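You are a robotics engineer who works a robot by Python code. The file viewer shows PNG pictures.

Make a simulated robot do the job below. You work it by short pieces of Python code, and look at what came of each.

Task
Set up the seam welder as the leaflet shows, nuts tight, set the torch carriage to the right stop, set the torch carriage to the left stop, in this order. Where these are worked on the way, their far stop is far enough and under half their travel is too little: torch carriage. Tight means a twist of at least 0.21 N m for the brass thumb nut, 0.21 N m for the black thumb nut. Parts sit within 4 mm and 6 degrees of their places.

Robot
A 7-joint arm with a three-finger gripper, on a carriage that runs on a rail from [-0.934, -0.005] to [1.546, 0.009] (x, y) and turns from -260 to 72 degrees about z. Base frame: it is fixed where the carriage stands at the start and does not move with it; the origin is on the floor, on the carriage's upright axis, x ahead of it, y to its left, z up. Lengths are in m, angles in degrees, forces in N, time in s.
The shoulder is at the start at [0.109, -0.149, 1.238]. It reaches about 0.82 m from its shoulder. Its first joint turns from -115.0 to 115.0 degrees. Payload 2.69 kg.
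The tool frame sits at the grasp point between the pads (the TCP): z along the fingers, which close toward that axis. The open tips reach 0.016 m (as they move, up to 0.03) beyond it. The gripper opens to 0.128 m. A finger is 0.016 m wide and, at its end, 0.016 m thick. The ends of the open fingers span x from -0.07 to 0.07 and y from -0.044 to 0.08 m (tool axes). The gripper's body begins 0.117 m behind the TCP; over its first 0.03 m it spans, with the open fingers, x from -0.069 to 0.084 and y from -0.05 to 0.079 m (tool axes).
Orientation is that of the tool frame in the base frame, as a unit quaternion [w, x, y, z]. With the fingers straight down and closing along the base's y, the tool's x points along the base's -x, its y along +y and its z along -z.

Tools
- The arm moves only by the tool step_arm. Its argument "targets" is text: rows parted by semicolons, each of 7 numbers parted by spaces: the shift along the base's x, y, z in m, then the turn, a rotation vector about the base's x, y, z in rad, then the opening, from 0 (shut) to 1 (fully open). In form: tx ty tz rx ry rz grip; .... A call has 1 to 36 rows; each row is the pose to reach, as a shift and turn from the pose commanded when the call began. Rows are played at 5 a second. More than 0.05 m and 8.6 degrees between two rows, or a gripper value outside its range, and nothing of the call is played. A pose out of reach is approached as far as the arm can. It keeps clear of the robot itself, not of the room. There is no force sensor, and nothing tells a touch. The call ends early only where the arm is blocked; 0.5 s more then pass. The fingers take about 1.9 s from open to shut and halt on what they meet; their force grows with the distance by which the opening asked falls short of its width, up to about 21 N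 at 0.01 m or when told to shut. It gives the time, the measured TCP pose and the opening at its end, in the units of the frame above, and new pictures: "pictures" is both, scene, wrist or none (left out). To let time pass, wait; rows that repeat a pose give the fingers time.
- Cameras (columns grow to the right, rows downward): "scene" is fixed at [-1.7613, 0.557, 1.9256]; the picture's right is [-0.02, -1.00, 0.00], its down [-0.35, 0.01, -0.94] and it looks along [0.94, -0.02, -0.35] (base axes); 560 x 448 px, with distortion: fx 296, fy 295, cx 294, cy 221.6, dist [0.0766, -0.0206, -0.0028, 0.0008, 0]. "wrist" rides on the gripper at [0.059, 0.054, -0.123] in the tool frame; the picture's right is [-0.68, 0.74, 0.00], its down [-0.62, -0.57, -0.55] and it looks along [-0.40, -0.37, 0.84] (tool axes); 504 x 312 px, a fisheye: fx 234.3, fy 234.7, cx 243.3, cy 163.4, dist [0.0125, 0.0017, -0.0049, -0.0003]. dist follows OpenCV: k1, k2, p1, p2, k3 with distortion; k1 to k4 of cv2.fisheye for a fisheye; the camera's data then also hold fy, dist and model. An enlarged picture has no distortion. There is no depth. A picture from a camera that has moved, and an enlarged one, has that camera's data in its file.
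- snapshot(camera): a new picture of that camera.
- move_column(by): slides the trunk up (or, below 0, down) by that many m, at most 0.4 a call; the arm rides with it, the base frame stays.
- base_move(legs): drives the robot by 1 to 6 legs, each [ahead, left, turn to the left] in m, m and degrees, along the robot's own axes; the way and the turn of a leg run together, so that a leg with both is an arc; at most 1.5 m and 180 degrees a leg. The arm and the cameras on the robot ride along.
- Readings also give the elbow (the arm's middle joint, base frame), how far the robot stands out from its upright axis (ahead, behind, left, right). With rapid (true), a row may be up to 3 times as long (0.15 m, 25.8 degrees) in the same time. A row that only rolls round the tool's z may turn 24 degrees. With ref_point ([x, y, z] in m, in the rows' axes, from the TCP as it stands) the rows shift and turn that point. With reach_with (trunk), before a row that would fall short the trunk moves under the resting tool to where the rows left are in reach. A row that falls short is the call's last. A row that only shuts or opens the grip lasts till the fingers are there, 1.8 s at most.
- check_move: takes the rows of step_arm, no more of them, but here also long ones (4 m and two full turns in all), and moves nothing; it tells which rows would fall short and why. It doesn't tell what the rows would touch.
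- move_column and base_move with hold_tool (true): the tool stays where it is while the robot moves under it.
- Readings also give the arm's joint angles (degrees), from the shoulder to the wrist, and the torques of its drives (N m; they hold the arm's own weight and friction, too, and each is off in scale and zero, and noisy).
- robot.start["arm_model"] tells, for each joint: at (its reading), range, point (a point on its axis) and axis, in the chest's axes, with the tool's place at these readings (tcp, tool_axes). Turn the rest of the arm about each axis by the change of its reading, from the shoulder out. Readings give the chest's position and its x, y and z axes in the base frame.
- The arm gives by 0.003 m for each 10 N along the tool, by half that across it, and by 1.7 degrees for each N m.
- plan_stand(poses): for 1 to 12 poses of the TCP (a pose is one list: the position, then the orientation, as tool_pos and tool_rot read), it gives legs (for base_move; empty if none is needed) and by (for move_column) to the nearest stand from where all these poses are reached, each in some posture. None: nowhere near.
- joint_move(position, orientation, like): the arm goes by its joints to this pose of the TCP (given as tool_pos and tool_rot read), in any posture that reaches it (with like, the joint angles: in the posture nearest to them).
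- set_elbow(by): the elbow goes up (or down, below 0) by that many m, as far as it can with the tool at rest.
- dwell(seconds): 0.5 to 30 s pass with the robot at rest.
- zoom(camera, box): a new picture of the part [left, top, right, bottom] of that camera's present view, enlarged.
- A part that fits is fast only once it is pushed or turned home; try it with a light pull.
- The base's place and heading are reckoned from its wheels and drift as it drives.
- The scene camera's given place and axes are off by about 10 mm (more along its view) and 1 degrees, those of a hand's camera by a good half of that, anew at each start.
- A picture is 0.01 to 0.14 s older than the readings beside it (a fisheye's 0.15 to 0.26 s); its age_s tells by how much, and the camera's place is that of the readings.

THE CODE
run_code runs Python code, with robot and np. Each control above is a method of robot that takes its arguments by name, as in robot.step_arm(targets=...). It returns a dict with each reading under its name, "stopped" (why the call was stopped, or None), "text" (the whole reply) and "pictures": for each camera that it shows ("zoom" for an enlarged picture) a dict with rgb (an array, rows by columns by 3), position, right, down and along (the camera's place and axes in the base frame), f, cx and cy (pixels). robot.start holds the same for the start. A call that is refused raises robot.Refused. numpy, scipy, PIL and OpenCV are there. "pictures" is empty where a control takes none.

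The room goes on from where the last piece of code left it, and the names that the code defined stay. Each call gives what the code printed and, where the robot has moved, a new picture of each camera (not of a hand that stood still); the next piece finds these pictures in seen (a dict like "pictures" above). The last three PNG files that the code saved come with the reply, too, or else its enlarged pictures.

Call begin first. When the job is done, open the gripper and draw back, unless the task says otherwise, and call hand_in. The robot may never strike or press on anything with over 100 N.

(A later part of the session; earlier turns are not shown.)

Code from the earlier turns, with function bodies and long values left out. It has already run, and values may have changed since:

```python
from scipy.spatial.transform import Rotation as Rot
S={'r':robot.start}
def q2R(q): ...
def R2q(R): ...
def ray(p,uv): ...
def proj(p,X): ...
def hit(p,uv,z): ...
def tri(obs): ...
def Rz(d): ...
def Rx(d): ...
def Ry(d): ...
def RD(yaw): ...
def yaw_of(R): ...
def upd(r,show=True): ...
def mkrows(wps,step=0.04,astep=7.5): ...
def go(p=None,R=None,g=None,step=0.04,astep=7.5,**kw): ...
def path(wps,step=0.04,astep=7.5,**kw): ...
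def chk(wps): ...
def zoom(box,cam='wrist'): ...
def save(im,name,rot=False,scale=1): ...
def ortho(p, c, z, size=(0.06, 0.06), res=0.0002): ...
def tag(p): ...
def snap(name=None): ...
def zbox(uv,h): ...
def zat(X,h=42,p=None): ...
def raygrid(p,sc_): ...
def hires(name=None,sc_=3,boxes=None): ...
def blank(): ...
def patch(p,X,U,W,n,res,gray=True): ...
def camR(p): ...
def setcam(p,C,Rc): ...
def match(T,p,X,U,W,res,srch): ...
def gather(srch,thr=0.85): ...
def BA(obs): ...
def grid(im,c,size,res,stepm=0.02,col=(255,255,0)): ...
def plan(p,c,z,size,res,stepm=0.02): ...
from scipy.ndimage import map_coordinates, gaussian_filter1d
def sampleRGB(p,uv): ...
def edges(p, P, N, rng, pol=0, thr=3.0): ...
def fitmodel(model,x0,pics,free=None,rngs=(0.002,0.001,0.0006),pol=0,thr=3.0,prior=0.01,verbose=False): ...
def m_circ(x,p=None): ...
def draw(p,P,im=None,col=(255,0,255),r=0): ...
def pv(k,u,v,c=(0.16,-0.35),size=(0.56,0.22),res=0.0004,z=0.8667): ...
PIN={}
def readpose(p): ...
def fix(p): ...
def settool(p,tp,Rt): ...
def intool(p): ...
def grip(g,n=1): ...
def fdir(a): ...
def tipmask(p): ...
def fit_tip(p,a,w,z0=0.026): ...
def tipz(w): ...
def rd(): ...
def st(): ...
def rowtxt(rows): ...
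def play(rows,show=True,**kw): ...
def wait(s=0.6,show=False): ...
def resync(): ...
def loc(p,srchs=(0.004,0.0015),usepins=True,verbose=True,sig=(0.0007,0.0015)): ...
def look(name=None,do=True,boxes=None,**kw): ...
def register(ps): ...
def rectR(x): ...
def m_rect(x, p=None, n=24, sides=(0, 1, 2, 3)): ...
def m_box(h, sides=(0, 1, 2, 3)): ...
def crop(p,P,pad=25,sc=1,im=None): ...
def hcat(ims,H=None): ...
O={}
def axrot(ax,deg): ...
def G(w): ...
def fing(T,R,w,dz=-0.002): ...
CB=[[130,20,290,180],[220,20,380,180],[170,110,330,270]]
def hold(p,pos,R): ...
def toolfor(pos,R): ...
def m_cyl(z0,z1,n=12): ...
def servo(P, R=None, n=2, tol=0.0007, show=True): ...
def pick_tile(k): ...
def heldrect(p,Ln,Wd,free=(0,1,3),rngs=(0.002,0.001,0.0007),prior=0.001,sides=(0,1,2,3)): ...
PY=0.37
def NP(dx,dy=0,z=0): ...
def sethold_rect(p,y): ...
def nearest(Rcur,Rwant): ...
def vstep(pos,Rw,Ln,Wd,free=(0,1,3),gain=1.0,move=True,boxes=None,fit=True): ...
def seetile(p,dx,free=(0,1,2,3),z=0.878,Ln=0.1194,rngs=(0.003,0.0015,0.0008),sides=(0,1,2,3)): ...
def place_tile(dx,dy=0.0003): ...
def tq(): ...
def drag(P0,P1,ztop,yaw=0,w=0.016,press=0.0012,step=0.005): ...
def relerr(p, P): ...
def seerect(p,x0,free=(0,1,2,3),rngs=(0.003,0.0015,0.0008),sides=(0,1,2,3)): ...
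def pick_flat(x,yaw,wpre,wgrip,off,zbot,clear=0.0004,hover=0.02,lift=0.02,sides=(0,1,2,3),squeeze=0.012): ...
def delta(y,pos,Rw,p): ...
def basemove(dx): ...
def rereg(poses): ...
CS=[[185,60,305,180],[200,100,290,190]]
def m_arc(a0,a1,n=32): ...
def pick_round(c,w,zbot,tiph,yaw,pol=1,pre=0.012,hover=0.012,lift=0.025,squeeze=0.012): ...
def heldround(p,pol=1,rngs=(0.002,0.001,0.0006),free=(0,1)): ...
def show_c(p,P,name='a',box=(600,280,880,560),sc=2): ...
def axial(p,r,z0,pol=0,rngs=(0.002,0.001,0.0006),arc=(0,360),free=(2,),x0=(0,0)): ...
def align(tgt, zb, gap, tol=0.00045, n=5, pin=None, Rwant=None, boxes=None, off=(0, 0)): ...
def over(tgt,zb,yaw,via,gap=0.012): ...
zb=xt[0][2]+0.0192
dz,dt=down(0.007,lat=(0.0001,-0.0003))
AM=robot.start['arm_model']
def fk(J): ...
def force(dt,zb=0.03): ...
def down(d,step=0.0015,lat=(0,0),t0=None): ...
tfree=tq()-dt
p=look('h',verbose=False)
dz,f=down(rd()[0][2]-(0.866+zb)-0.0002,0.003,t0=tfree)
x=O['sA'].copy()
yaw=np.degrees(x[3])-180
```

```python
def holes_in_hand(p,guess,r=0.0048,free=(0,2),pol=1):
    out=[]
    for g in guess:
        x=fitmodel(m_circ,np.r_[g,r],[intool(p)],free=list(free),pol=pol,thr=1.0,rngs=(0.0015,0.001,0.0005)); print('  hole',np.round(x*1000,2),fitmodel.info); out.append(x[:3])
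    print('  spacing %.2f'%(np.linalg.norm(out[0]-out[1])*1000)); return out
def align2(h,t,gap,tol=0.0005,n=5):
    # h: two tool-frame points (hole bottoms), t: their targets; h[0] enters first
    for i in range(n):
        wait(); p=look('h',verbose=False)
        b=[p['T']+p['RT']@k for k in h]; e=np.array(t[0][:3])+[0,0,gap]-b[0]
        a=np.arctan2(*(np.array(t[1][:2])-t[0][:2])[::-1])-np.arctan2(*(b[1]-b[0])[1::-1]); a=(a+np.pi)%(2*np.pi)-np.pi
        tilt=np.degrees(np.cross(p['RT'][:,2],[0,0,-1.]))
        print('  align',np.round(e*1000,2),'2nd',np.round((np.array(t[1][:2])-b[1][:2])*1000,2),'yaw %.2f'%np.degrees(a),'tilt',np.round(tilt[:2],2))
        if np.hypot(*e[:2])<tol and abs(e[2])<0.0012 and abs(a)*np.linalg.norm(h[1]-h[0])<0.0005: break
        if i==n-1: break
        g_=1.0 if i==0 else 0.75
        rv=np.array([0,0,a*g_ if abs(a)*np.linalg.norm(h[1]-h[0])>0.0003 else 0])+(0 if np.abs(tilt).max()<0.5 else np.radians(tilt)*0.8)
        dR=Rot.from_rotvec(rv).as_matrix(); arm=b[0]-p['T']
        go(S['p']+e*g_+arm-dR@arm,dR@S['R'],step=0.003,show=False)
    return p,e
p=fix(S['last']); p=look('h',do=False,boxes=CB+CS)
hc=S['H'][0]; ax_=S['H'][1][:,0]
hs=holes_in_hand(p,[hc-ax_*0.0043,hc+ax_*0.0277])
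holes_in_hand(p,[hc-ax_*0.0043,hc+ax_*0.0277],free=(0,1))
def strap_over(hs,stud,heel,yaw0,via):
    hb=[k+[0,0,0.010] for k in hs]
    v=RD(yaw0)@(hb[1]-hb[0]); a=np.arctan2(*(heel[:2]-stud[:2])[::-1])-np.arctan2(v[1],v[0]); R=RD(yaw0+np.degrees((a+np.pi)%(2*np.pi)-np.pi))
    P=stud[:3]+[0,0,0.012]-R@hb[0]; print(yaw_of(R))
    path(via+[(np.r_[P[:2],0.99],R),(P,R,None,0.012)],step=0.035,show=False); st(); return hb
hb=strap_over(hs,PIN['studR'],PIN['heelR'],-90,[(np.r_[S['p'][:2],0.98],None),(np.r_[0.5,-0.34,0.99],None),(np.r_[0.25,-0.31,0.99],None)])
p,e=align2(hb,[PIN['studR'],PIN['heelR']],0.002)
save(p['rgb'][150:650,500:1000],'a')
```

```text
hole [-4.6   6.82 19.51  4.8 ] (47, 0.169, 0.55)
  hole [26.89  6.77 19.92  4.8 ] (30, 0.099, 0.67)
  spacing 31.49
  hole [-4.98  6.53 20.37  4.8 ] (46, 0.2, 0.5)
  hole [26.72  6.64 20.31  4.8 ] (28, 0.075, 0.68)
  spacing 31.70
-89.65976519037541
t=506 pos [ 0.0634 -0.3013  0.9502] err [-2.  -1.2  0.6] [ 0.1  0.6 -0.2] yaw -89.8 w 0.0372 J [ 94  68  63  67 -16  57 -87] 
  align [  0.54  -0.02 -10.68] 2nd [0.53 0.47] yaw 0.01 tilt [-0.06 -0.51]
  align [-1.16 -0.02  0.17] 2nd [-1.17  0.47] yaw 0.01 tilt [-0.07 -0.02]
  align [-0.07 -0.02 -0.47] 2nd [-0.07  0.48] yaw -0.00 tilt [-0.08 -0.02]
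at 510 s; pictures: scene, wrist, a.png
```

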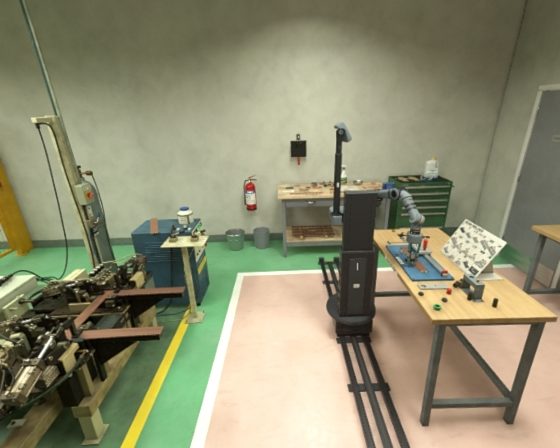

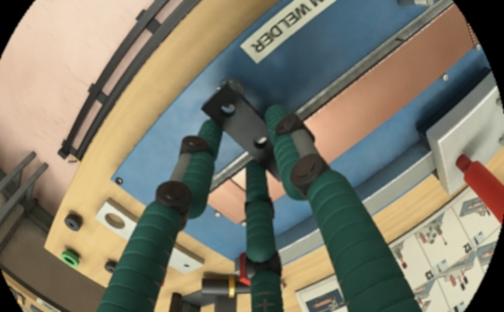

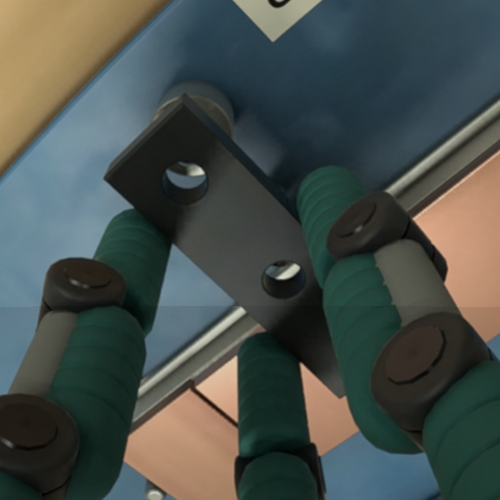

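```python
def lower(steps,zseat_tool,fmax=6):
    t0=tq()
    for d in steps:
        dz,f=down(d,0.0015,t0=t0)
        if f[2]>fmax: raise RuntimeError('blocked')
        if np.hypot(*f[:2])>2.5: go(S['p']+np.r_[f[:2],0]*0.00018,show=False)
    for i in range(3):
        rem=rd()[0][2]-zseat_tool
        dz,f=down(max(rem,0.0008),0.002,t0=t0)
        if f[2]>2.0: break
    print('  left to seat %.1f'%((rd()[0][2]-zseat_tool)*1000)); return f
f=lower([0.007,0.008],0.885+hb[0][2])
assert rd()[0][2]-(0.885+hb[0][2])<0.0025
grip(G(0.038),2); grip(G(0.048)); go(S['p']+[0,0,0.05],step=0.012,show=False); wait(); p=look('h')
save(p['rgb'][100:600,500:1000],'b')
x=O['sB'].copy(); x[2]=0.860; x[6:8]=0.0805,0.0238
yaw=np.degrees(x[3])+120
path([(np.r_[S['p'][:2],0.99],None),(np.r_[0.48,-0.34,0.99],RD(-40),G(0.05)),(np.r_[0.575,-0.60,0.95],RD(yaw))],show=False); st()
d=-np.array([-np.sin(x[3]),np.cos(x[3])]); print([np.round(RD(yaw)@fdir(a),2) for a in(90,210,330)],d)
```

```text
down 7.2 of 7.0, lag 1.6 F [ 0.32  0.04 -0.05 -0.03]
  down 9.1 of 8.0, lag 0.5 F [0.17 0.12 0.14 0.02]
  down 7.5 of 10.0, lag 3.0 F [0.13 0.02 3.96 0.01]
  left to seat 2.5
loc n=13+3 res 0.08 d [0.35 0.68 1.44] [-0.03  0.04  0.06]
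t=524 pos [ 0.5742 -0.6001  0.9509] err [-0.8 -0.1  0.9] [0.1 0.  0.2] yaw 28.6 w 0.0505 J [  59   35   63   68  -15   57 -138] 
[array([-0.48,  0.88,  0.  ]), array([ 1.  , -0.03,  0.  ]), array([-0.52, -0.85,  0.  ])] [-0.9996  0.0283]
at 524 s; pictures: scene, wrist, b.png
```

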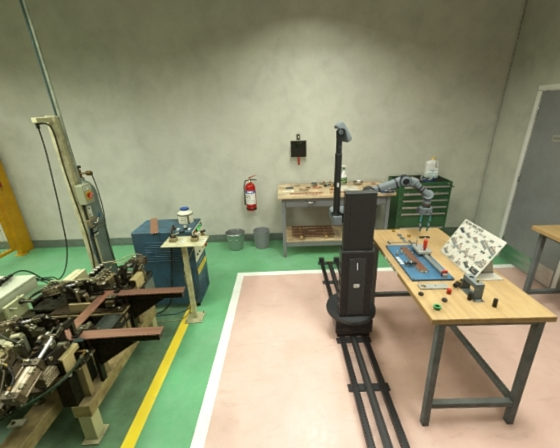

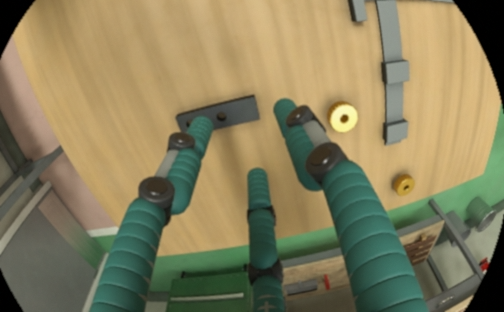

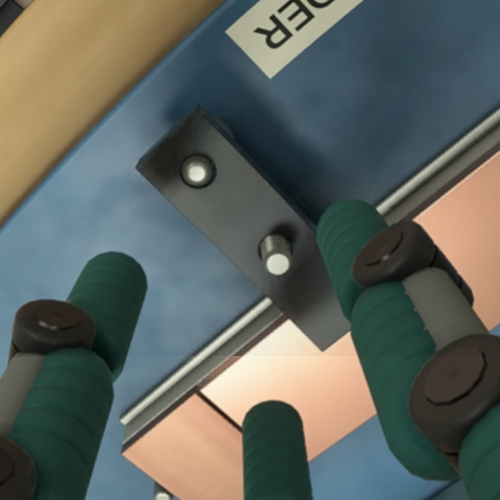

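```python
yaw=np.degrees(x[3])-120
def spin(yaw1,P=None,step=20):
    # turn about the vertical by the way given (not the shortest)
    y0=S.get('yaw',yaw_of(S['R'])); y0=yaw_of(S['R'])+360*np.round((y0-yaw_of(S['R']))/360)
    n=int(np.ceil(abs(yaw1-y0)/step)); P0=S['p'].copy(); P=P0 if P is None else np.array(P); Rb=S['R'].copy()
    if np.linalg.norm(P-P0)>1e-6: n=max(n,int(np.ceil(abs(yaw1-y0)/7.5)),int(np.ceil(np.linalg.norm(P-P0)/0.035)))
    if n: play([(P0+(P-P0)*i/n,Rz((yaw1-y0)*i/n)@Rb,S['g']) for i in range(1,n+1)],show=False)
    S['yaw']=yaw1
S['yaw']=28.4; spin(yaw); st()
y=pick_flat(x,yaw,0.050,0.0373,d*0.0078,0.850,clear=0.002,hover=0.025)
p=look('h',do=False,boxes=CB+CS)
hc=S['H'][0]; ax_=S['H'][1][:,0]; print(S['H'])
hs=holes_in_hand(p,[hc-ax_*0.0043,hc+ax_*0.0277],free=(0,1))
```

```text
t=528 pos [ 0.5732 -0.5998  0.9525] err [-1.8  0.2  2.5] [ 0.3 -0.3 -0.4] yaw 148.0 w 0.0505 J [ 39  60  74  42 -21  76  92] 
seen [ 0.4 -0.9] 0.1 (94, 0.034, 0.97)
e [  0.6   1.2 -15.5] (90, 0.048, 0.74)
t=534 pos [ 0.5657 -0.6282  0.8812] err [-0.8 -0.7  2. ] [ 0.4 -0.2  0.2] yaw 148.6 w 0.0505 J [ 53  44  86  32 -20  73  95] 
dtq [ 0.08  0.15  0.28  0.02  0.02 -0.02 -0.01]
t=536 pos [ 0.5657 -0.6282  0.8811] err [-0.8 -0.7  1.9] [ 0.4 -0.2  0.2] yaw 148.6 w 0.0364 J [ 53  44  86  32 -20  73  95] 
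held [ 0.0055 -0.0038  0.0211] (90, 0.135, 0.79)
t=538 pos [ 0.5657 -0.6272  0.9009] err [-0.8  0.3  1.7] [ 0.4 -0.2  0.2] yaw 148.6 w 0.0364 J [ 51  46  84  34 -21  74  94] 
in hand: d [-0.06  0.19 -0.58] [ 0.05 -0.01 -0.  ] (85, 0.011, 0.91)
(array([ 0.0054, -0.0039,  0.0217]), array([[ 0.5026,  0.8645,  0.001 ],
       [ 0.8645, -0.5025, -0.0062],
       [-0.0048,  0.0039, -1.    ]]))
  hole [ 2.93 -7.67 21.73  4.8 ] (47, 0.191, 0.55)
  hole [19.57 21.39 21.58  4.8 ] (19, 0.153, 0.58)
  spacing 33.48
at 538 s; pictures: scene, wrist, a.png
```

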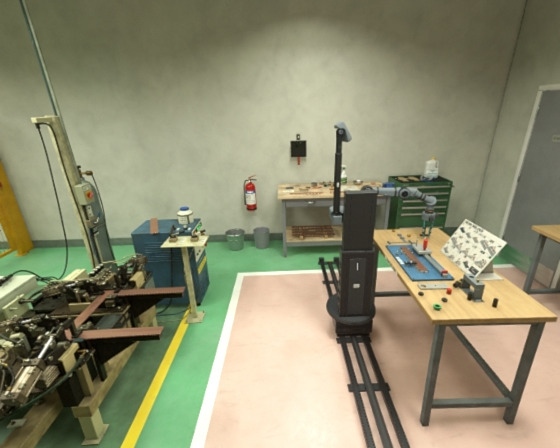

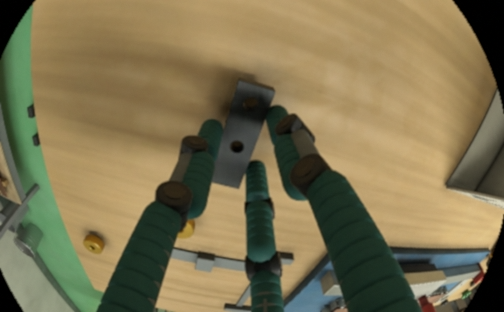

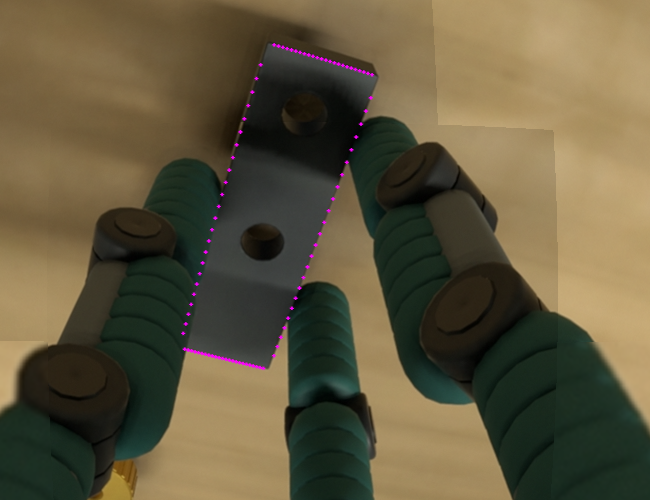

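```python
hs=[hs[0],hs[0]+ax_*0.032]
go(np.r_[S['p'][:2]+[0,0.05],0.98],show=False); spin(-30,np.r_[0.48,-0.34,0.99]); st()
hb=strap_over(hs,PIN['studL'],PIN['heelL'],-30,[(np.r_[0.3,-0.31,0.99],None)])
p,e=align2(hb,[PIN['studL'],PIN['heelL']],0.002)
save(p['rgb'][150:650,500:1000],'a')
```

```text
t=545 pos [ 0.4795 -0.3396  0.991 ] err [-0.5  0.4  1. ] [-0.2  0.1  0. ] yaw -30.0 w 0.0363 J [   2  119   46   99  -10   41 -102] 
-29.73983194904218
t=548 pos [ 0.2467 -0.299   0.9524] err [-1.6 -0.5  0.8] [-0.1  0.3  0.1] yaw -29.6 w 0.0363 J [  40  114   60   79  -13   48 -136] 
  align [  1.75  -0.02 -10.65] 2nd [1.83 0.11] yaw -0.14 tilt [ 0.04 -0.34]
  align [-1.01  0.42 -0.36] 2nd [-0.93  0.55] yaw -0.14 tilt [ 0.04 -0.33]
  align [-0.   0.4 -0.1] 2nd [0.07 0.53] yaw -0.13 tilt [ 0.04 -0.31]
at 551 s; pictures: scene, wrist, a.png
```

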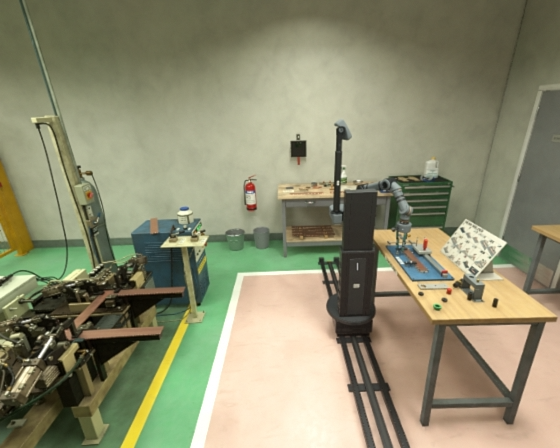

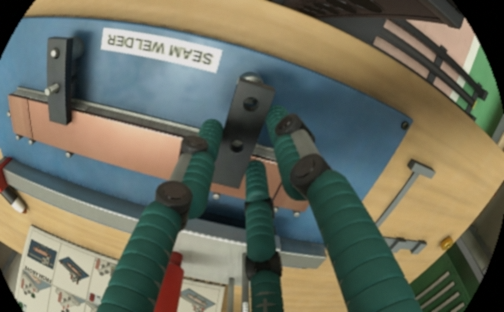

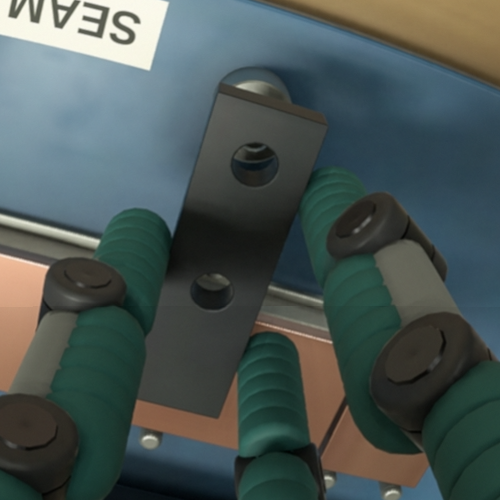

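```python
f=lower([0.007,0.008],0.885+hb[0][2])
assert rd()[0][2]-(0.885+hb[0][2])<0.003
grip(G(0.038),2); grip(G(0.048)); go(S['p']+[0,0,0.05],step=0.012,show=False); grip(G(0.1)); wait(); pa=look('h')
go((0.30,-0.29,0.95),Ry(25)@RD(-137),show=False); wait(show=True); pb=look('h')
for k in('L','R'):
    c=(PIN['stud'+k][:2]+[0,-0.0045])
    x=fitmodel(m_rect,np.r_[c,0.895,np.radians(90+PY),0,0,0.0805,0.0238],[pa,pb],free=[0,1,2,3,4],rngs=(0.002,0.001,0.0006)); print(k,x,np.degrees(x[3:5]),fitmodel.info)
z=fix(zat(PIN['studL'][:3]-[0,0,0.02],48)); save(z['rgb'],'a',rot=True,scale=1.5)
```

```text
down 4.2 of 7.0, lag 2.8 F [-0.02 -0.03  0.4  -0.02]
  down 9.4 of 8.0, lag 1.4 F [-0.09  0.06  0.61  0.01]
  down 11.4 of 10.3, lag 0.2 F [ 0.2   0.11  2.5  -0.  ]
  left to seat -1.1
loc n=13+4 res 0.12 d [ 1.5   0.04 -0.11] [0.07 0.09 0.13]
t=566 pos [ 0.2993 -0.2889  0.9515] err [-0.7  1.1  1.5] [ 0.1  0.2 -0.2] yaw -134.3 w 0.1003 J [ -6 136  59  92 -66  26  55] 
loc n=9+4 res 0.19 d [ 0.12 -1.29 -0.8 ] [ 0.06  0.08 -0.05]
L [ 0.2416 -0.3086  0.8951  1.5777 -0.0006  0.      0.0805  0.0238] [90.3979 -0.0319] (100, 0.063, 0.81)
R [ 0.0717 -0.3095  0.8953  1.578   0.0004  0.      0.0805  0.0238] [90.4114  0.0216] (76, 0.038, 0.88)
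at 566 s; pictures: scene, wrist, a.png
```

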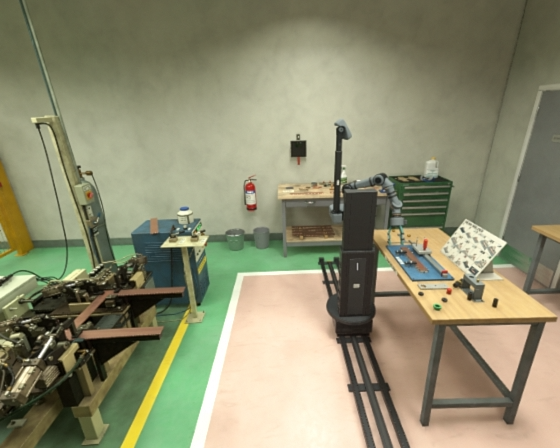

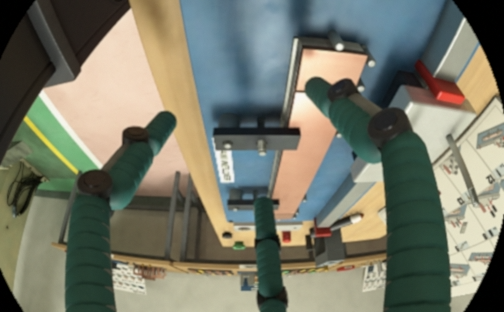

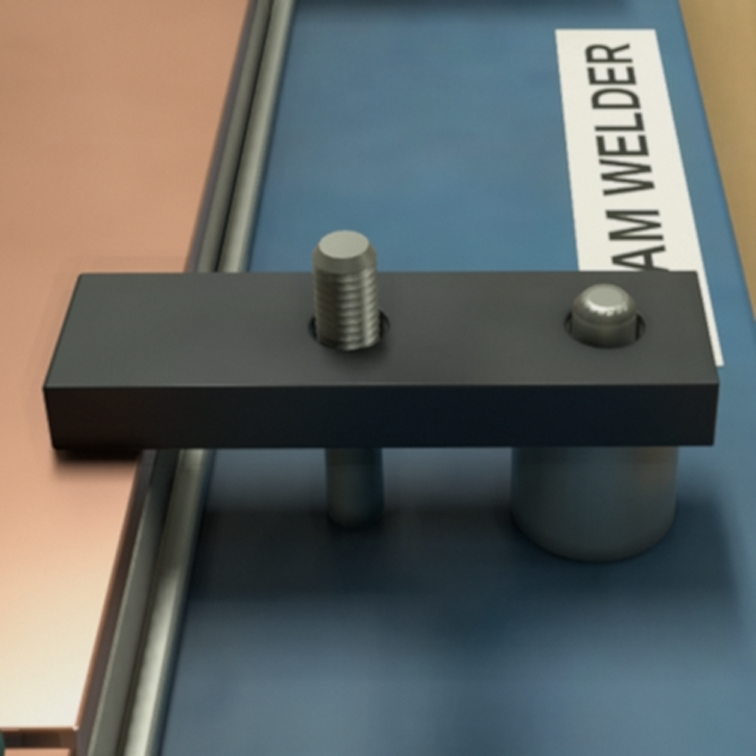

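```python
loc.skip|={'heelR','heelL'}
path([(np.r_[0.33,-0.32,1.0],RD(-100)),(np.r_[0.52,-0.42,0.99],RD(-60)),(np.r_[0.604,-0.506,0.95],RD(-40))],show=False); st()
c=O['bn2'].copy(); c[2]=0.8665
p,y=pick_round(c,0.030,0.850,0.0065,-40)
def nut_in_hand(p,z0):
    xt=axial(p,0.0146,z0,0,arc=(185,255)); xh=axial(p,0.0046,z0,1); print('top',xt,'hole',xh); return xt[0][2]
zt=nut_in_hand(p,S['H'][0][2]); 
q=intool(p); show_c(q,np.vstack([m_circ(np.r_[0,0,zt,0.0146])[0],m_circ(np.r_[0,0,zt+0.012,0.015])[0]]));
```

```text
t=570 pos [ 0.6029 -0.5072  0.9522] err [-1.1 -1.2  2.2] [-0.1  0.1  0.1] yaw -39.9 w 0.1003 J [ 65  23  50 107  -7  26 -54] 
seen [ 0.3 -0.3] (43, 0.068, 0.65)
e [-0.1 -1.2 -8.5] (42, 0.123, 0.62)
t=576 pos [ 0.6038 -0.507   0.8846] err [-0.6 -0.6  0.1] [0.  0.1 0.1] yaw -39.9 w 0.042 J [ 65  23  62 102  -5  18 -52] 
t=578 pos [ 0.6038 -0.5069  0.8846] err [-0.6 -0.5  0.1] [0.  0.1 0.1] yaw -39.9 w 0.0289 J [ 65  23  62 102  -5  18 -52] 
in hand [ 0.74 -0.02 18.1 ] 0.0048 (23, 0.089, 0.74)
top (array([0.    , 0.    , 0.0183, 0.0146]), (32, 0.065, 1.0)) hole (array([0.    , 0.    , 0.0192, 0.0046]), (11, 0.054, 0.91))
at 580 s; pictures: scene, wrist, a.png
```

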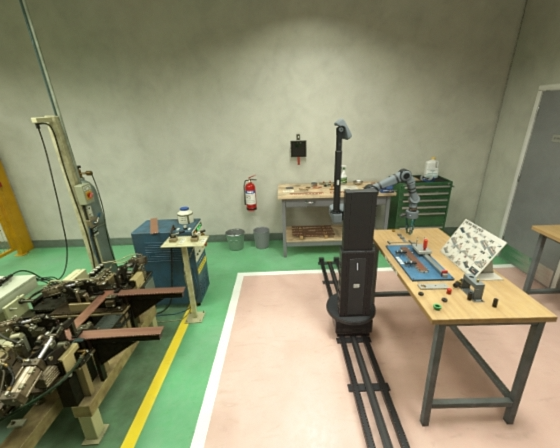

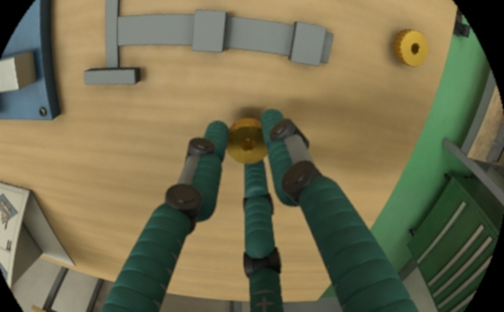

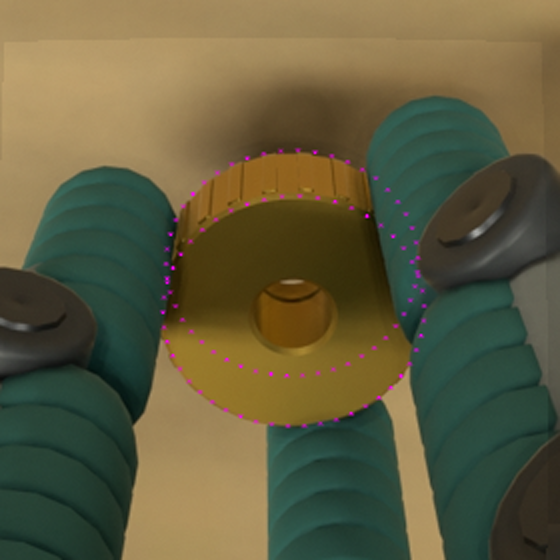

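```python
zb=0.0346
over(PIN['studL'],zb,-20,[(np.r_[S['p'][:2],0.98],None),(np.r_[0.45,-0.34,0.99],RD(-20))]); st()
p,e=align(PIN['studL'],zb,0.002,tol=0.0004)
t0=tq()
for i in range(8):
    dz,f=down(0.0015 if i else 0.003,t0=t0)
    if f[2]>2.0: break
p=look('h',verbose=False); print('nut bottom vs stud top',np.round((p['T']+p['RT']@[0,0,zb]-PIN['studL'][:3])*1000,2)); st()
save(p['rgb'][250:650,550:950],'a')
```

```text
t=584 pos [ 0.2419 -0.3035  0.9564] err [-0.1  0.2  2. ] [-0.2  0.2 -0. ] yaw -20.0 w 0.0289 J [  94   58   43  124   -3   15 -136] 
  align [ -0.48   0.17 -12.03] tilt [ 0.28 -0.24]
  align [1.45 0.02 0.6 ] tilt [ 0.29 -0.27]
  align [0.37 0.04 0.85] tilt [ 0.28 -0.27]
  down 2.0 of 3.0, lag 1.3 F [-0.1  -0.32 -0.52  0.01]
  down 2.3 of 1.5, lag 0.5 F [ 0.19 -0.3  -0.17  0.01]
  down 0.9 of 1.5, lag 1.1 F [-0.3   0.35 -0.86  0.02]
  down 1.6 of 1.5, lag 1.0 F [-0.03 -0.03 -0.39  0.01]
  down 0.0 of 1.5, lag 2.5 F [ 0.07 -0.13  3.47  0.04]
nut bottom vs stud top [-0.01  0.1  -6.31]
t=594 pos [ 0.2412 -0.3036  0.9364] err [-1.5 -0.1  2.5] [-0.2  0.2 -0. ] yaw -20.0 w 0.0289 J [  94   58   47  122   -2   12 -135]
at 594 s; pictures: scene, wrist, a.png
```

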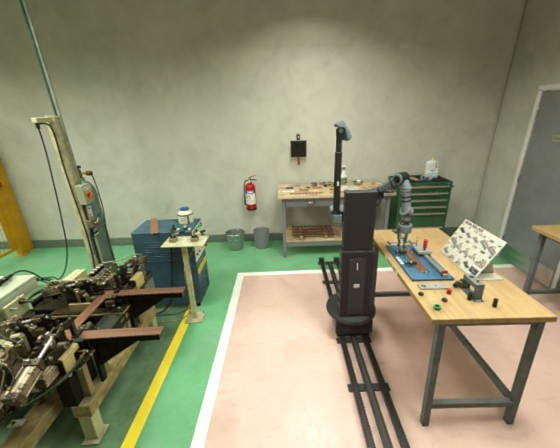

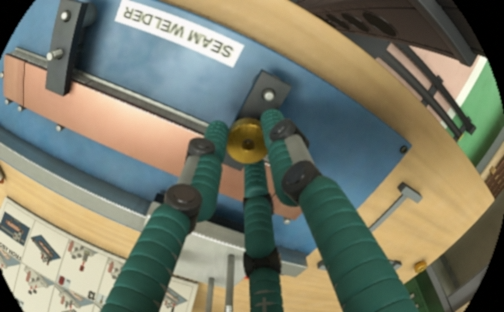

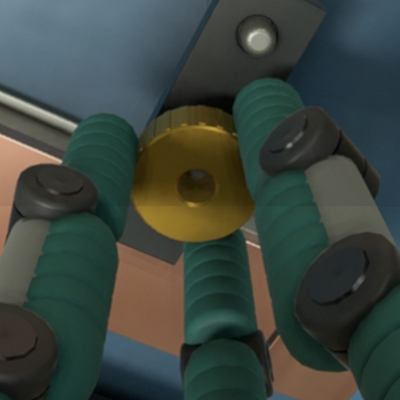

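```python
def roll(deg,step=22):
    # deg>0: clockwise seen from above
    n=int(np.ceil(abs(deg)/step)); Rb=S['R'].copy()
    play([(S['p'].copy(),Rb@Rz(deg*i/n),S['g']) for i in range(1,n+1)],show=False)
def rep(t0,lab=''):
    f=force(tq()-t0); p_,R_=rd(); lagr=np.degrees(Rot.from_matrix(R_.T@S['R']).as_rotvec()[2])
    print(lab,'z %.1f'%(p_[2]*1000),'xy',np.round((p_-S['p'])[:2]*1000,1),'F',f[:3],'tw %.2f'%f[3],'t7 %.2f'%tq()[6],'lag %.1f'%lagr,'w',S['r']['gripper_width'],'J',np.round(S['r']['joint angles']).astype(int)); return f
tfree=t0.copy()
for i in range(3):
    roll(95); wait(0.5); f=rep(tfree,'turn')
    if f[2]<1.5: go(S['p']+[0,0,-0.0008],show=False)
p=look('h',verbose=False); print('nut bottom vs stud top',np.round((p['T']+p['RT']@[0,0,zb]-PIN['studL'][:3])*1000,2)); nut_in_hand(p,0.0183)
save(p['rgb'][250:650,550:950],'a')
```

```text
turn z 936.1 xy [-1.5 -0.3] F [-0.35 -0.14  0.38] tw -0.03 t7 -0.02 lag -0.4 w 0.0289 J [ 82  71  49 114  -6  19 -42]
turn z 934.8 xy [-1.8 -0.4] F [ 0.53 -2.92 -1.43] tw -0.02 t7 -0.09 lag -0.5 w 0.0289 J [ 74  81  51 107  -6  25  50]
turn z 934.4 xy [-1.7 -0.2] F [ 0.24 -0.5  -2.84] tw -0.01 t7 -0.05 lag -0.5 w 0.0289 J [ 66  89  55 101  -6  28 142]
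nut bottom vs stud top [-0.12  0.12 -7.43]
top (array([0.    , 0.    , 0.0186, 0.0146]), (32, 0.045, 0.97)) hole (array([0.    , 0.    , 0.0194, 0.0046]), (24, 0.081, 0.83))
at 601 s; pictures: scene, wrist, a.png
```

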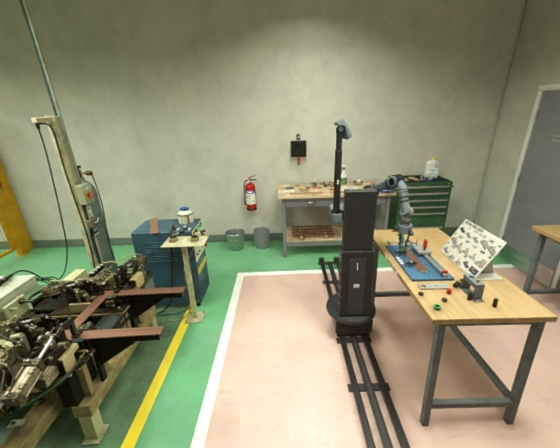

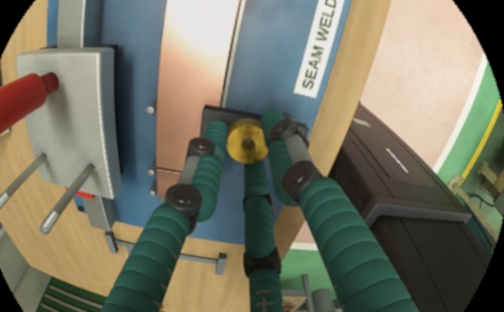

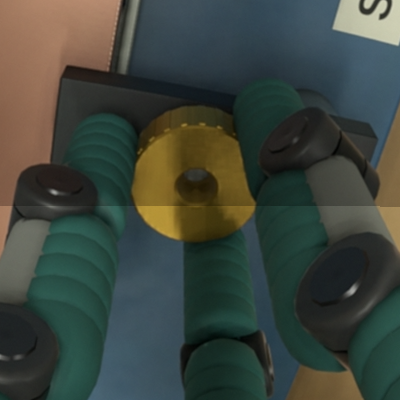

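```python
t0=tq(); z0=rd()[0][2]
go(S['p']+[0,0,0.004],step=0.001,show=False); wait(); rep(t0,'pull'); 
go(S['p']+[0,0,-0.003],step=0.001,show=False); wait(); rep(t0,'back')
blank()
```

```text
pull z 934.4 xy [-1.8 -0.2] F [ -0.94   0.71 -13.48] tw 0.08 t7 -0.12 lag -0.2 w 0.0289 J [ 66  89  55 101  -6  28 142]
back z 934.4 xy [-1.7 -0.2] F [-2.58  0.42 -5.29] tw 0.07 t7 -0.15 lag -0.1 w 0.0289 J [ 66  89  55 101  -6  28 142]
at 604 s; pictures: scene, wrist
```

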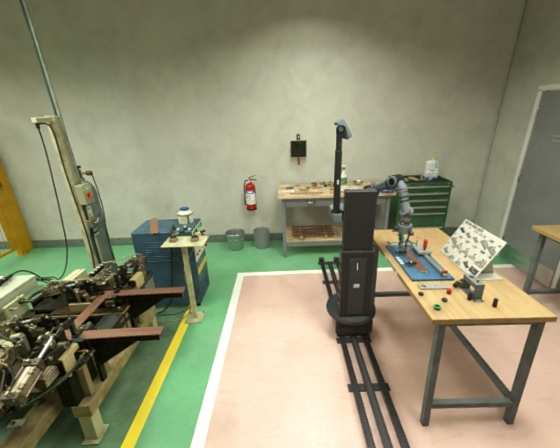

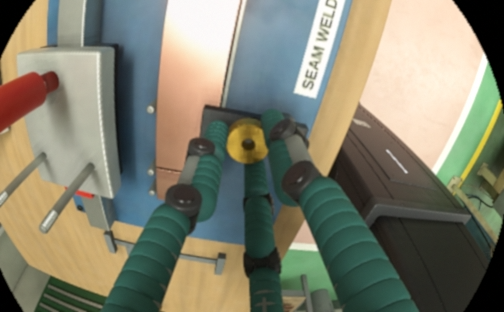

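```python
def regrip(wopen,wask,j7=-158):
    grip(G(wopen)); 
    back=S['r']['joint angles'][6]-j7
    if back>5: roll(-back)
    wait(0.5); t0=tq(); grip(G(wask),2); return t0
def rundown(stud,ztool_seat,wn=0.030,nmax=6,pitch=0.00135,thr=0.13):
    for s in range(nmax):
        t0=regrip(wn+0.009,wn-0.004)
        for c in range(3):
            room=162-S['r']['joint angles'][6]; d=min(106,room)
            if d<15: break
            roll(d); 
            if S['p'][2]-pitch*d/360>ztool_seat-0.0005: go(S['p']+[0,0,-pitch*d/360],show=False)
            wait(0.5); f=rep(t0,'s%d'%s)
            if tq()[6]-t0[6]>thr: return True
    return False
go(S['p']+[0,0,-0.001],show=False); print(S['p'], PIN['studL'])
zseat=0.895+zb
done=rundown(PIN['studL'],zseat,nmax=3); print(done)
p=look('h',verbose=False); zt=nut_in_hand(p,0.0185); print('nut top',(p['T']+p['RT']@[0,0,zt]))
blank()
```

```text
[ 0.2426 -0.3035  0.9315] [ 0.2419 -0.3037  0.9078  0.003 ]
s0 z 933.1 xy [-0.1 -0.3] F [ 0.27  0.01 -2.43] tw 0.04 t7 -0.08 lag -0.2 w 0.0285 J [ 76  79  54 108  -6  20 -48]
s0 z 932.8 xy [-0.4 -0.2] F [ 0.24  0.26 -1.08] tw 0.04 t7 -0.11 lag 0.1 w 0.0288 J [ 68  87  57 101  -6  26  54]
s0 z 931.7 xy [-1.2  0.2] F [ 0.42  0.29 -5.69] tw 0.04 t7 -0.09 lag -0.1 w 0.0288 J [ 62  94  59  96  -7  30 159]
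s1 z 930.5 xy [-0.9 -0.7] F [-0.77 -0.03 -2.68] tw 0.06 t7 -0.14 lag -0.2 w 0.0296 J [ 72  83  56 105  -6  22 -49]
s1 z 930.8 xy [-1.3 -0.2] F [ 0.18 -0.48 -4.01] tw 0.06 t7 -0.11 lag -0.1 w 0.0295 J [65 90 58 98 -7 28 55]
s1 z 930.4 xy [-1.3  0.1] F [  0.04   0.47 -10.84] tw -0.01 t7 -0.06 lag 0.1 w 0.0295 J [ 59  96  60  94  -8  31 160]
s2 z 929.3 xy [-1.5 -0.9] F [ 0.17 -0.17 -2.29] tw 0.08 t7 -0.14 lag 0.0 w 0.0293 J [ 68  87  57 101  -7  25 -48]
s2 z 930.7 xy [-2.1 -0.5] F [ 0.33 -2.45 -3.45] tw 0.07 t7 -0.13 lag -0.0 w 0.0287 J [62 93 59 96 -7 30 55]
s2 z 930.6 xy [-1.8 -0.5] F [-2.33  0.32 -4.03] tw 0.08 t7 -0.13 lag -0.2 w 0.0292 J [ 57  98  60  91  -8  32 161]
False
top (array([0.    , 0.    , 0.0166, 0.0146]), (32, 0.051, 1.0)) hole (array([0.    , 0.    , 0.0177, 0.0046]), (29, 0.082, 0.76))
nut top [ 0.2419 -0.3035  0.913 ]
at 642 s; pictures: scene, wrist
```

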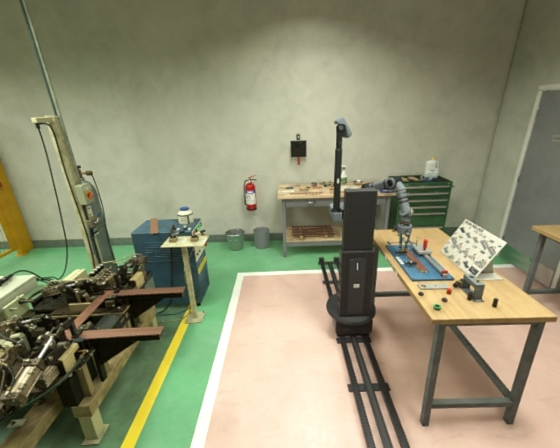

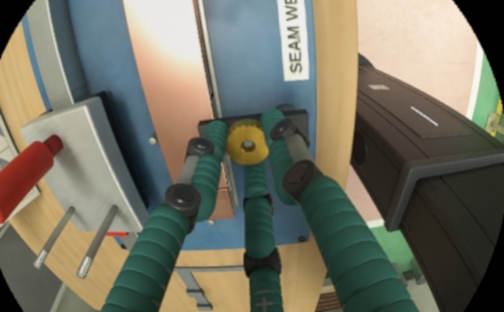

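```python
def rundown(ztool_min,wn=0.030,nmax=6,pitch=0.00125,thr=0.16,chunk=106):
    for s in range(nmax):
        t0=regrip(wn+0.009,wn-0.004)
        while True:
            room=162-S['r']['joint angles'][6]; d=min(chunk,room)
            if d<15: break
            roll(d); 
            if S['p'][2]-pitch*d/360>ztool_min: go(S['p']+[0,0,-pitch*d/360],show=False)
            wait(0.5); f=rep(t0,'s%d'%s)
            if abs(tq()[6]-t0[6])>thr: return True
    return False
grip(G(0.039)); go(np.r_[S['p'][:2]+[0.0005,0],0.9295],show=False)
done=rundown(0.9295,nmax=2,chunk=80); print(done)
p=look('h',verbose=False); zt=nut_in_hand(p,0.018); print('nut top',(p['T']+p['RT']@[0,0,zt]))
blank()
```

```text
s0 z 930.3 xy [-1.2 -0.2] F [-2.56  0.37 -2.06] tw 0.09 t7 -0.13 lag -0.0 w 0.0301 J [ 67  88  57 101  -7  25 -75]
s0 z 929.7 xy [-1.5 -0.2] F [-2.68  0.82 -3.21] tw 0.04 t7 -0.05 lag -0.2 w 0.0296 J [63 92 58 97 -7 28  4]
s0 z 929.8 xy [-1.3 -0.4] F [-2.98  0.57 -4.02] tw -0.02 t7 -0.01 lag 0.1 w 0.0296 J [59 96 60 93 -8 32 83]
s0 z 929.9 xy [-1.5 -0.2] F [-2.62  0.61 -3.84] tw 0.04 t7 -0.06 lag -0.0 w 0.0293 J [ 55 100  61  90  -8  34 161]
s1 z 930.3 xy [-0.7 -0.5] F [-2.52  0.27  1.46] tw 0.02 t7 -0.08 lag -0.5 w 0.0298 J [ 66  89  58 100  -8  26 -74]
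s1 z 930.4 xy [0.4 0.4] F [-2.47 -1.87 -2.2 ] tw -0.01 t7 -0.05 lag -0.2 w 0.0292 J [61 94 59 96 -8 29  4]
s1 z 930.8 xy [-1.8 -0.4] F [-2.44 -0.6  -3.22] tw -0.13 t7 0.05 lag 0.1 w 0.0299 J [58 97 60 92 -9 33 83]
s1 z 930.4 xy [-1.7 -0.3] F [-1.46 -0.77 -3.81] tw 0.10 t7 -0.15 lag 0.1 w 0.029 J [ 54 100  61  89  -9  35 161]
False
top (array([0.    , 0.    , 0.0177, 0.0146]), (32, 0.04, 1.0)) hole (array([0.    , 0.    , 0.0186, 0.0046]), (29, 0.106, 0.79))
nut top [ 0.2419 -0.3036  0.912 ]
at 670 s; pictures: scene, wrist
```

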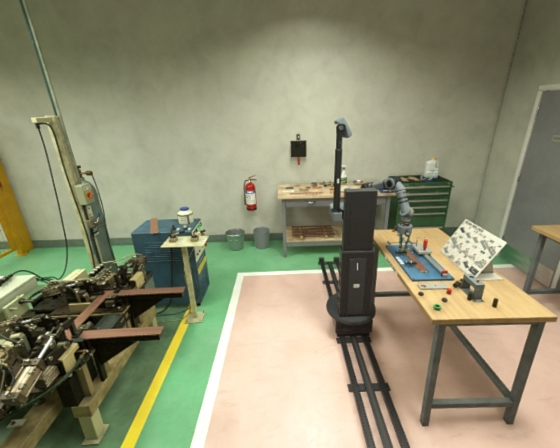

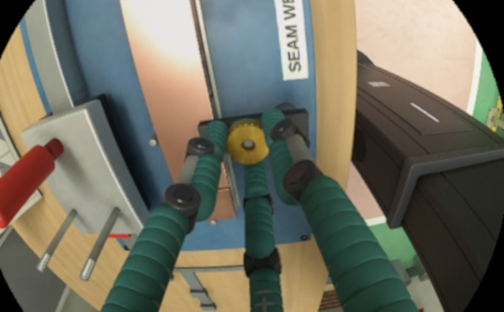

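```python
t0=regrip(0.039,0.016,j7=-120); wait(); rep(t0,'grip')
def knurl():
    z=zoom([222,112,274,164]); return z['rgb'][20:260,40:460]
ims=[knurl()]
for i in range(6):
    roll(5); wait(0.5); rep(t0,'+5')
    if i in(1,3,5): ims.append(knurl())
    if abs(tq()[6]-t0[6])>0.4: break
ims.append(knurl())
save(np.hstack([np.vstack(ims[:2]),np.vstack(ims[-2:])]),'a')
```

```text
grip z 930.4 xy [-1.   0.2] F [-1.97 -0.9  -0.09] tw -0.02 t7 -0.03 lag -0.0 w 0.0299 J [  67   88   57  101   -6   25 -118]
+5 z 930.3 xy [-1.   0.1] F [-2.51 -0.57 -0.09] tw -0.11 t7 0.08 lag 0.4 w 0.0299 J [  67   88   57  101   -6   25 -113]
+5 z 930.3 xy [-0.9  0.1] F [-2.86  0.26 -0.1 ] tw -0.09 t7 0.05 lag 0.3 w 0.0296 J [  66   89   57  101   -7   25 -108]
+5 z 930.3 xy [-0.9  0.2] F [-3.16  0.28 -0.31] tw -0.10 t7 0.02 lag 0.4 w 0.029 J [  66   89   57  100   -7   26 -103]
+5 z 930.3 xy [-0.9  0.1] F [-3.38  0.34 -0.49] tw -0.16 t7 0.13 lag 0.6 w 0.029 J [ 66  89  57 100  -7  26 -98]
+5 z 930.3 xy [-0.8  0.1] F [-2.92 -1.87 -0.37] tw -0.27 t7 0.25 lag 0.7 w 0.0294 J [ 66  89  57 100  -7  26 -93]
+5 z 930.3 xy [-0.9  0.1] F [-0.76 -0.1  -0.16] tw -0.31 t7 0.30 lag 0.8 w 0.0294 J [ 65  89  58  99  -7  26 -88]
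at 682 s; pictures: scene, wrist, a.png
```

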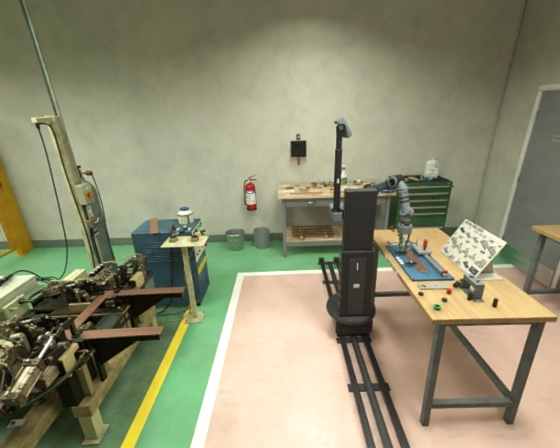

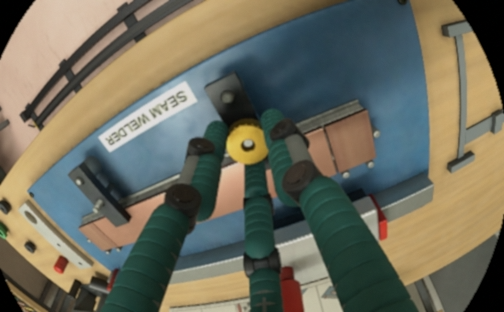

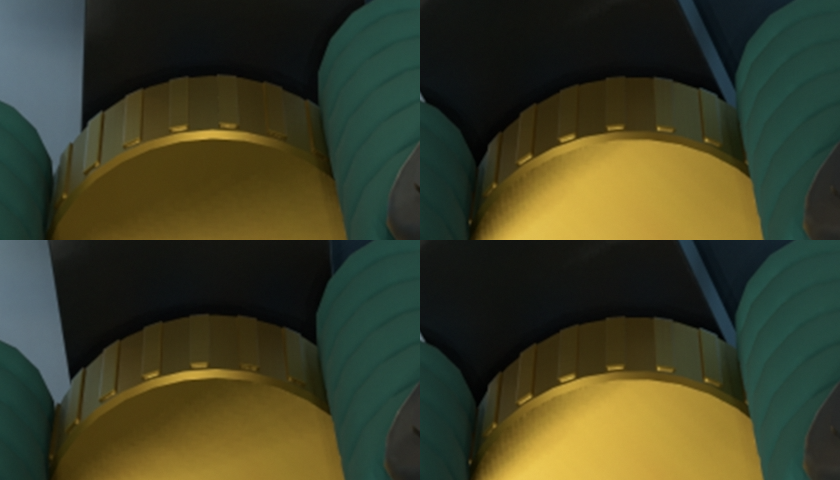

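```python
def knurl_phase(r=0.015,zt=0.0185,N=24):
    z=tag(zoom([219,108,279,168])); z=intool(z)
    th=np.radians(np.arange(0,85,0.25)); zz=zt+np.linspace(0.003,0.009,7)
    P=np.stack([r*np.cos(th)[None]+0*zz[:,None],r*np.sin(th)[None]+0*zz[:,None],zz[:,None]+0*th[None]],-1)
    I=sampleRGB(z,proj(z,P)).mean(2).mean(0); I=np.log(I+5); I=I-gaussian_filter1d(I,30)
    return I
def kshift(a,b):
    s=np.arange(-30,31); c=[np.sum(a[40:-40]*b[40+k:len(b)-40+k]) for k in s]; return s[int(np.argmax(c))]*0.25
a=knurl_phase()
for i in range(8):
    roll(4); wait(0.5); rep(t0,'+4'); b=knurl_phase(); print('     knurl slip',kshift(a,b)); a=b
    if tq()[6]-t0[6]>0.5: break
blank()
```

```text
+4 z 930.3 xy [-0.8  0.1] F [-2.53  0.11 -0.81] tw -0.26 t7 0.19 lag 0.8 w 0.0298 J [ 65  90  58  99  -8  26 -84]
     knurl slip -4.25
+4 z 930.3 xy [-0.8  0. ] F [-2.89 -0.23 -1.02] tw -0.07 t7 0.04 lag 0.1 w 0.0301 J [ 65  90  58  99  -8  26 -79]
     knurl slip -4.5
+4 z 930.3 xy [-1.  0.] F [-0.84  0.2  -0.18] tw 0.02 t7 -0.14 lag 0.1 w 0.0297 J [ 65  90  58  99  -8  27 -76]
     knurl slip -4.25
+4 z 930.3 xy [-0.9  0.1] F [-2.24 -1.25 -0.84] tw -0.05 t7 0.03 lag 0.2 w 0.0291 J [ 64  90  58  99  -8  27 -72]
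     knurl slip -4.0
+4 z 930.3 xy [-0.9  0.2] F [-2.61 -1.59 -1.12] tw -0.18 t7 0.19 lag 0.5 w 0.0288 J [ 64  91  58  98  -7  27 -68]
     knurl slip -3.5
+4 z 930.3 xy [-0.8  0.2] F [-2.24 -1.86 -1.15] tw -0.26 t7 0.22 lag 0.7 w 0.0288 J [ 64  91  58  98  -7  27 -64]
     knurl slip 2.5
+4 z 930.3 xy [-0.9  0.1] F [-2.62  0.53 -1.14] tw -0.45 t7 0.42 lag 0.8 w 0.0293 J [ 64  91  58  98  -7  28 -61]
     knurl slip 3.0
+4 z 930.3 xy [-1.   0.1] F [-2.59  0.69 -0.97] tw -0.62 t7 0.60 lag 1.2 w 0.0295 J [ 64  91  58  98  -8  28 -57]
     knurl slip 3.5
at 690 s; pictures: scene, wrist
```

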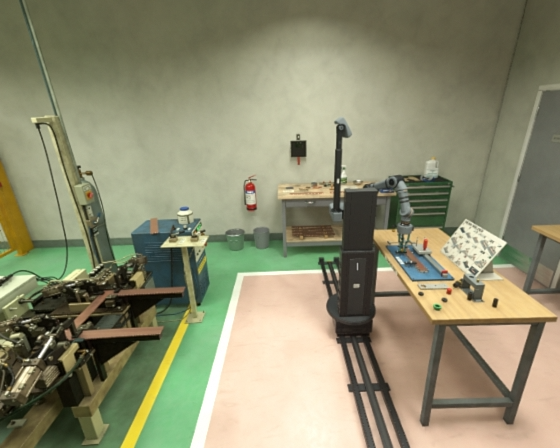

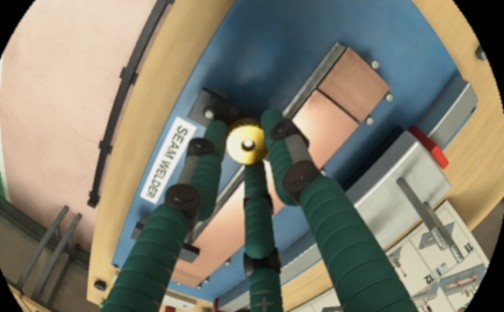

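```python
grip(G(0.040)); wait(); print(tq()); go(S['p']+[0,0,0.04],step=0.01,show=False); S['R_']=None
print(yaw_of(S['R']))
go((0.325,-0.30,0.935),Ry(35)@RD(-137),G(0.1),show=False); wait(show=True); p=look('h')
z=fix(zat(PIN['studL'][:3]-[0,0,0.01],36)); save(z['rgb'],'a',rot=True,scale=1.3)
```

```text
[  0.9    0.04 -14.97  -3.3   -0.09  -0.12  -0.12]
-105.50000000000003
t=695 pos [ 0.3251 -0.2985  0.936 ] err [0.1 1.5 1. ] [ 0.3 -0.   0.1] yaw -131.1 w 0.0998 J [-15 134  66  93 -96  35  90] 
loc n=8+0 res 0.09 d [ 0.82 -1.02 -0.14] [-0.13  0.07  0.11]
at 695 s; pictures: scene, wrist, a.png
```

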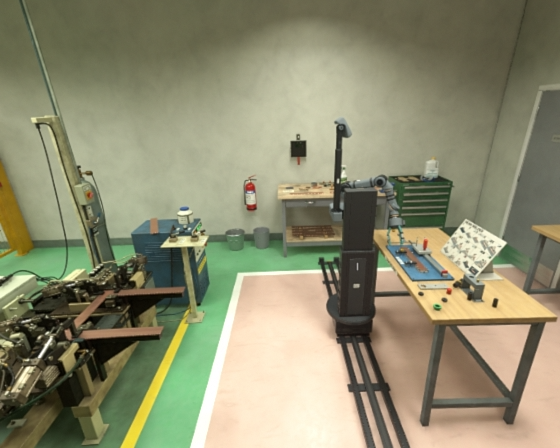

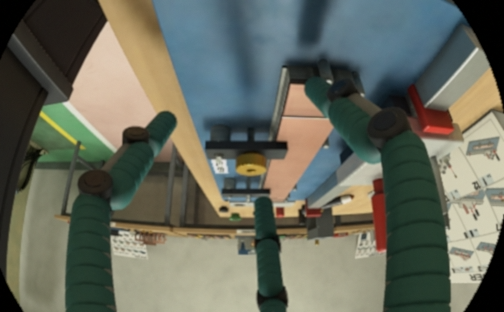

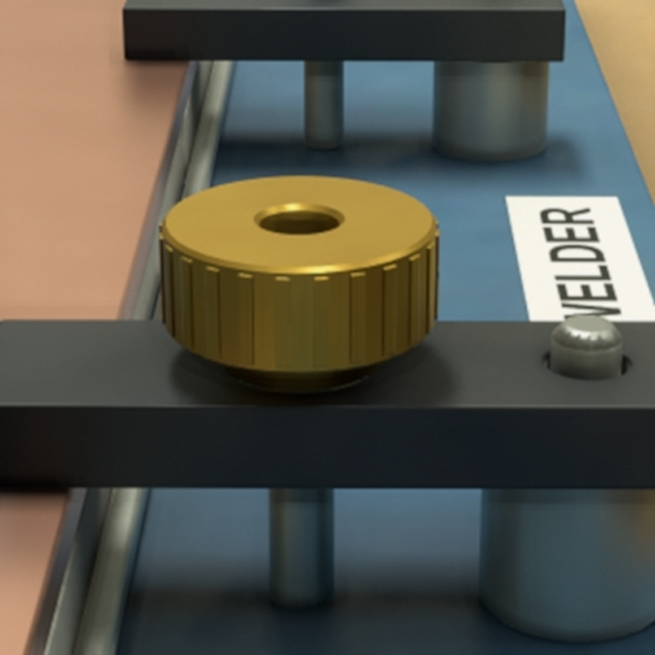

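```python
loc.skip|={'studL'}
path([(np.r_[0.35,-0.33,1.0],RD(-100)),(np.r_[0.55,-0.38,0.99],RD(-60)),(np.r_[0.72,-0.415,0.95],RD(-40))],show=False); st()
c=O['bn1'].copy(); c[2]=0.8665
p,y=pick_round(c,0.030,0.850,0.0065,-40); zt=nut_in_hand(p,S['H'][0][2]); zb=zt+0.0163
def start_nut(stud,zb,direct=False):
    p,e=align(stud,zb,0.002,tol=0.0004,pin=stud if direct else None); t0=tq()
    for i in range(9):
        dz,f=down(0.0015 if i else 0.005,t0=t0)
        if f[2]>2.0: break
    p=look('h',verbose=False); d=(p['T']+p['RT']@[0,0,zb]-stud[:3])*1000; print('nut bottom vs stud top',np.round(d,2)); st(); return d,t0
over(PIN['studR'],zb,-20,[(np.r_[S['p'][:2],0.98],None),(np.r_[0.45,-0.34,0.99],RD(-20)),(np.r_[0.2,-0.32,0.99],RD(-20))]); st()
d,t0=start_nut(PIN['studR'],zb)
blank()
```

```text
t=700 pos [ 0.7194 -0.4155  0.9508] err [-0.6 -0.5  0.8] [ 0.2  0.5 -0.1] yaw -40.1 w 0.0998 J [ 51  22  47 122  -5  13 -33] 
seen [ 0.7 -0.1] (48, 0.117, 0.67)
e [-1.5  0.7 -7.5] (45, 0.108, 0.71)
t=706 pos [ 0.7228 -0.4144  0.8867] err [-1.4  0.3  1.9] [-0.4  0.3  0. ] yaw -40.0 w 0.0417 J [ 48  24  60 117  -6   3 -28] 
t=708 pos [ 0.7228 -0.4143  0.8861] err [-1.4  0.4  1.3] [-0.3  0.1  0.1] yaw -39.9 w 0.0291 J [ 48  24  60 117  -6   3 -28] 
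in hand [-0.23 -0.86 19.61] 0.0046 (32, 0.087, 0.75)
top (array([0.    , 0.    , 0.0188, 0.0146]), (32, 0.058, 1.0)) hole (array([0.    , 0.    , 0.0177, 0.0046]), (13, 0.198, 0.54))
t=716 pos [ 0.0722 -0.3065  0.9554] err [-0.1 -1.8  0.3] [-0.4  0.4 -0. ] yaw -20.0 w 0.0291 J [  98   62   64   74  -12   48 -153] 
  align [ -0.03   0.83 -10.45] tilt [ 0.41 -0.38]
  align [ 0.06 -0.28 -0.69] tilt [ 0.41 -0.39]
  down 4.7 of 5.0, lag 0.8 F [ 0.   -0.87 -0.4   0.01]
  down 1.4 of 1.5, lag 0.9 F [ 0.   -0.18  0.08 -0.02]
  down 0.0 of 1.5, lag 2.4 F [ 1.56 -1.46 -0.13 -0.02]
  down 1.6 of 1.5, lag 2.3 F [ 2.34 -2.66  2.92 -0.  ]
nut bottom vs stud top [-0.03  0.11 -6.42]
t=723 pos [ 0.0719 -0.3048  0.9375] err [-0.3 -0.9  2.3] [-0.5  0.3 -0. ] yaw -20.0 w 0.0288 J [  99   62   67   73  -11   46 -153]
at 723 s; pictures: scene, wrist
```

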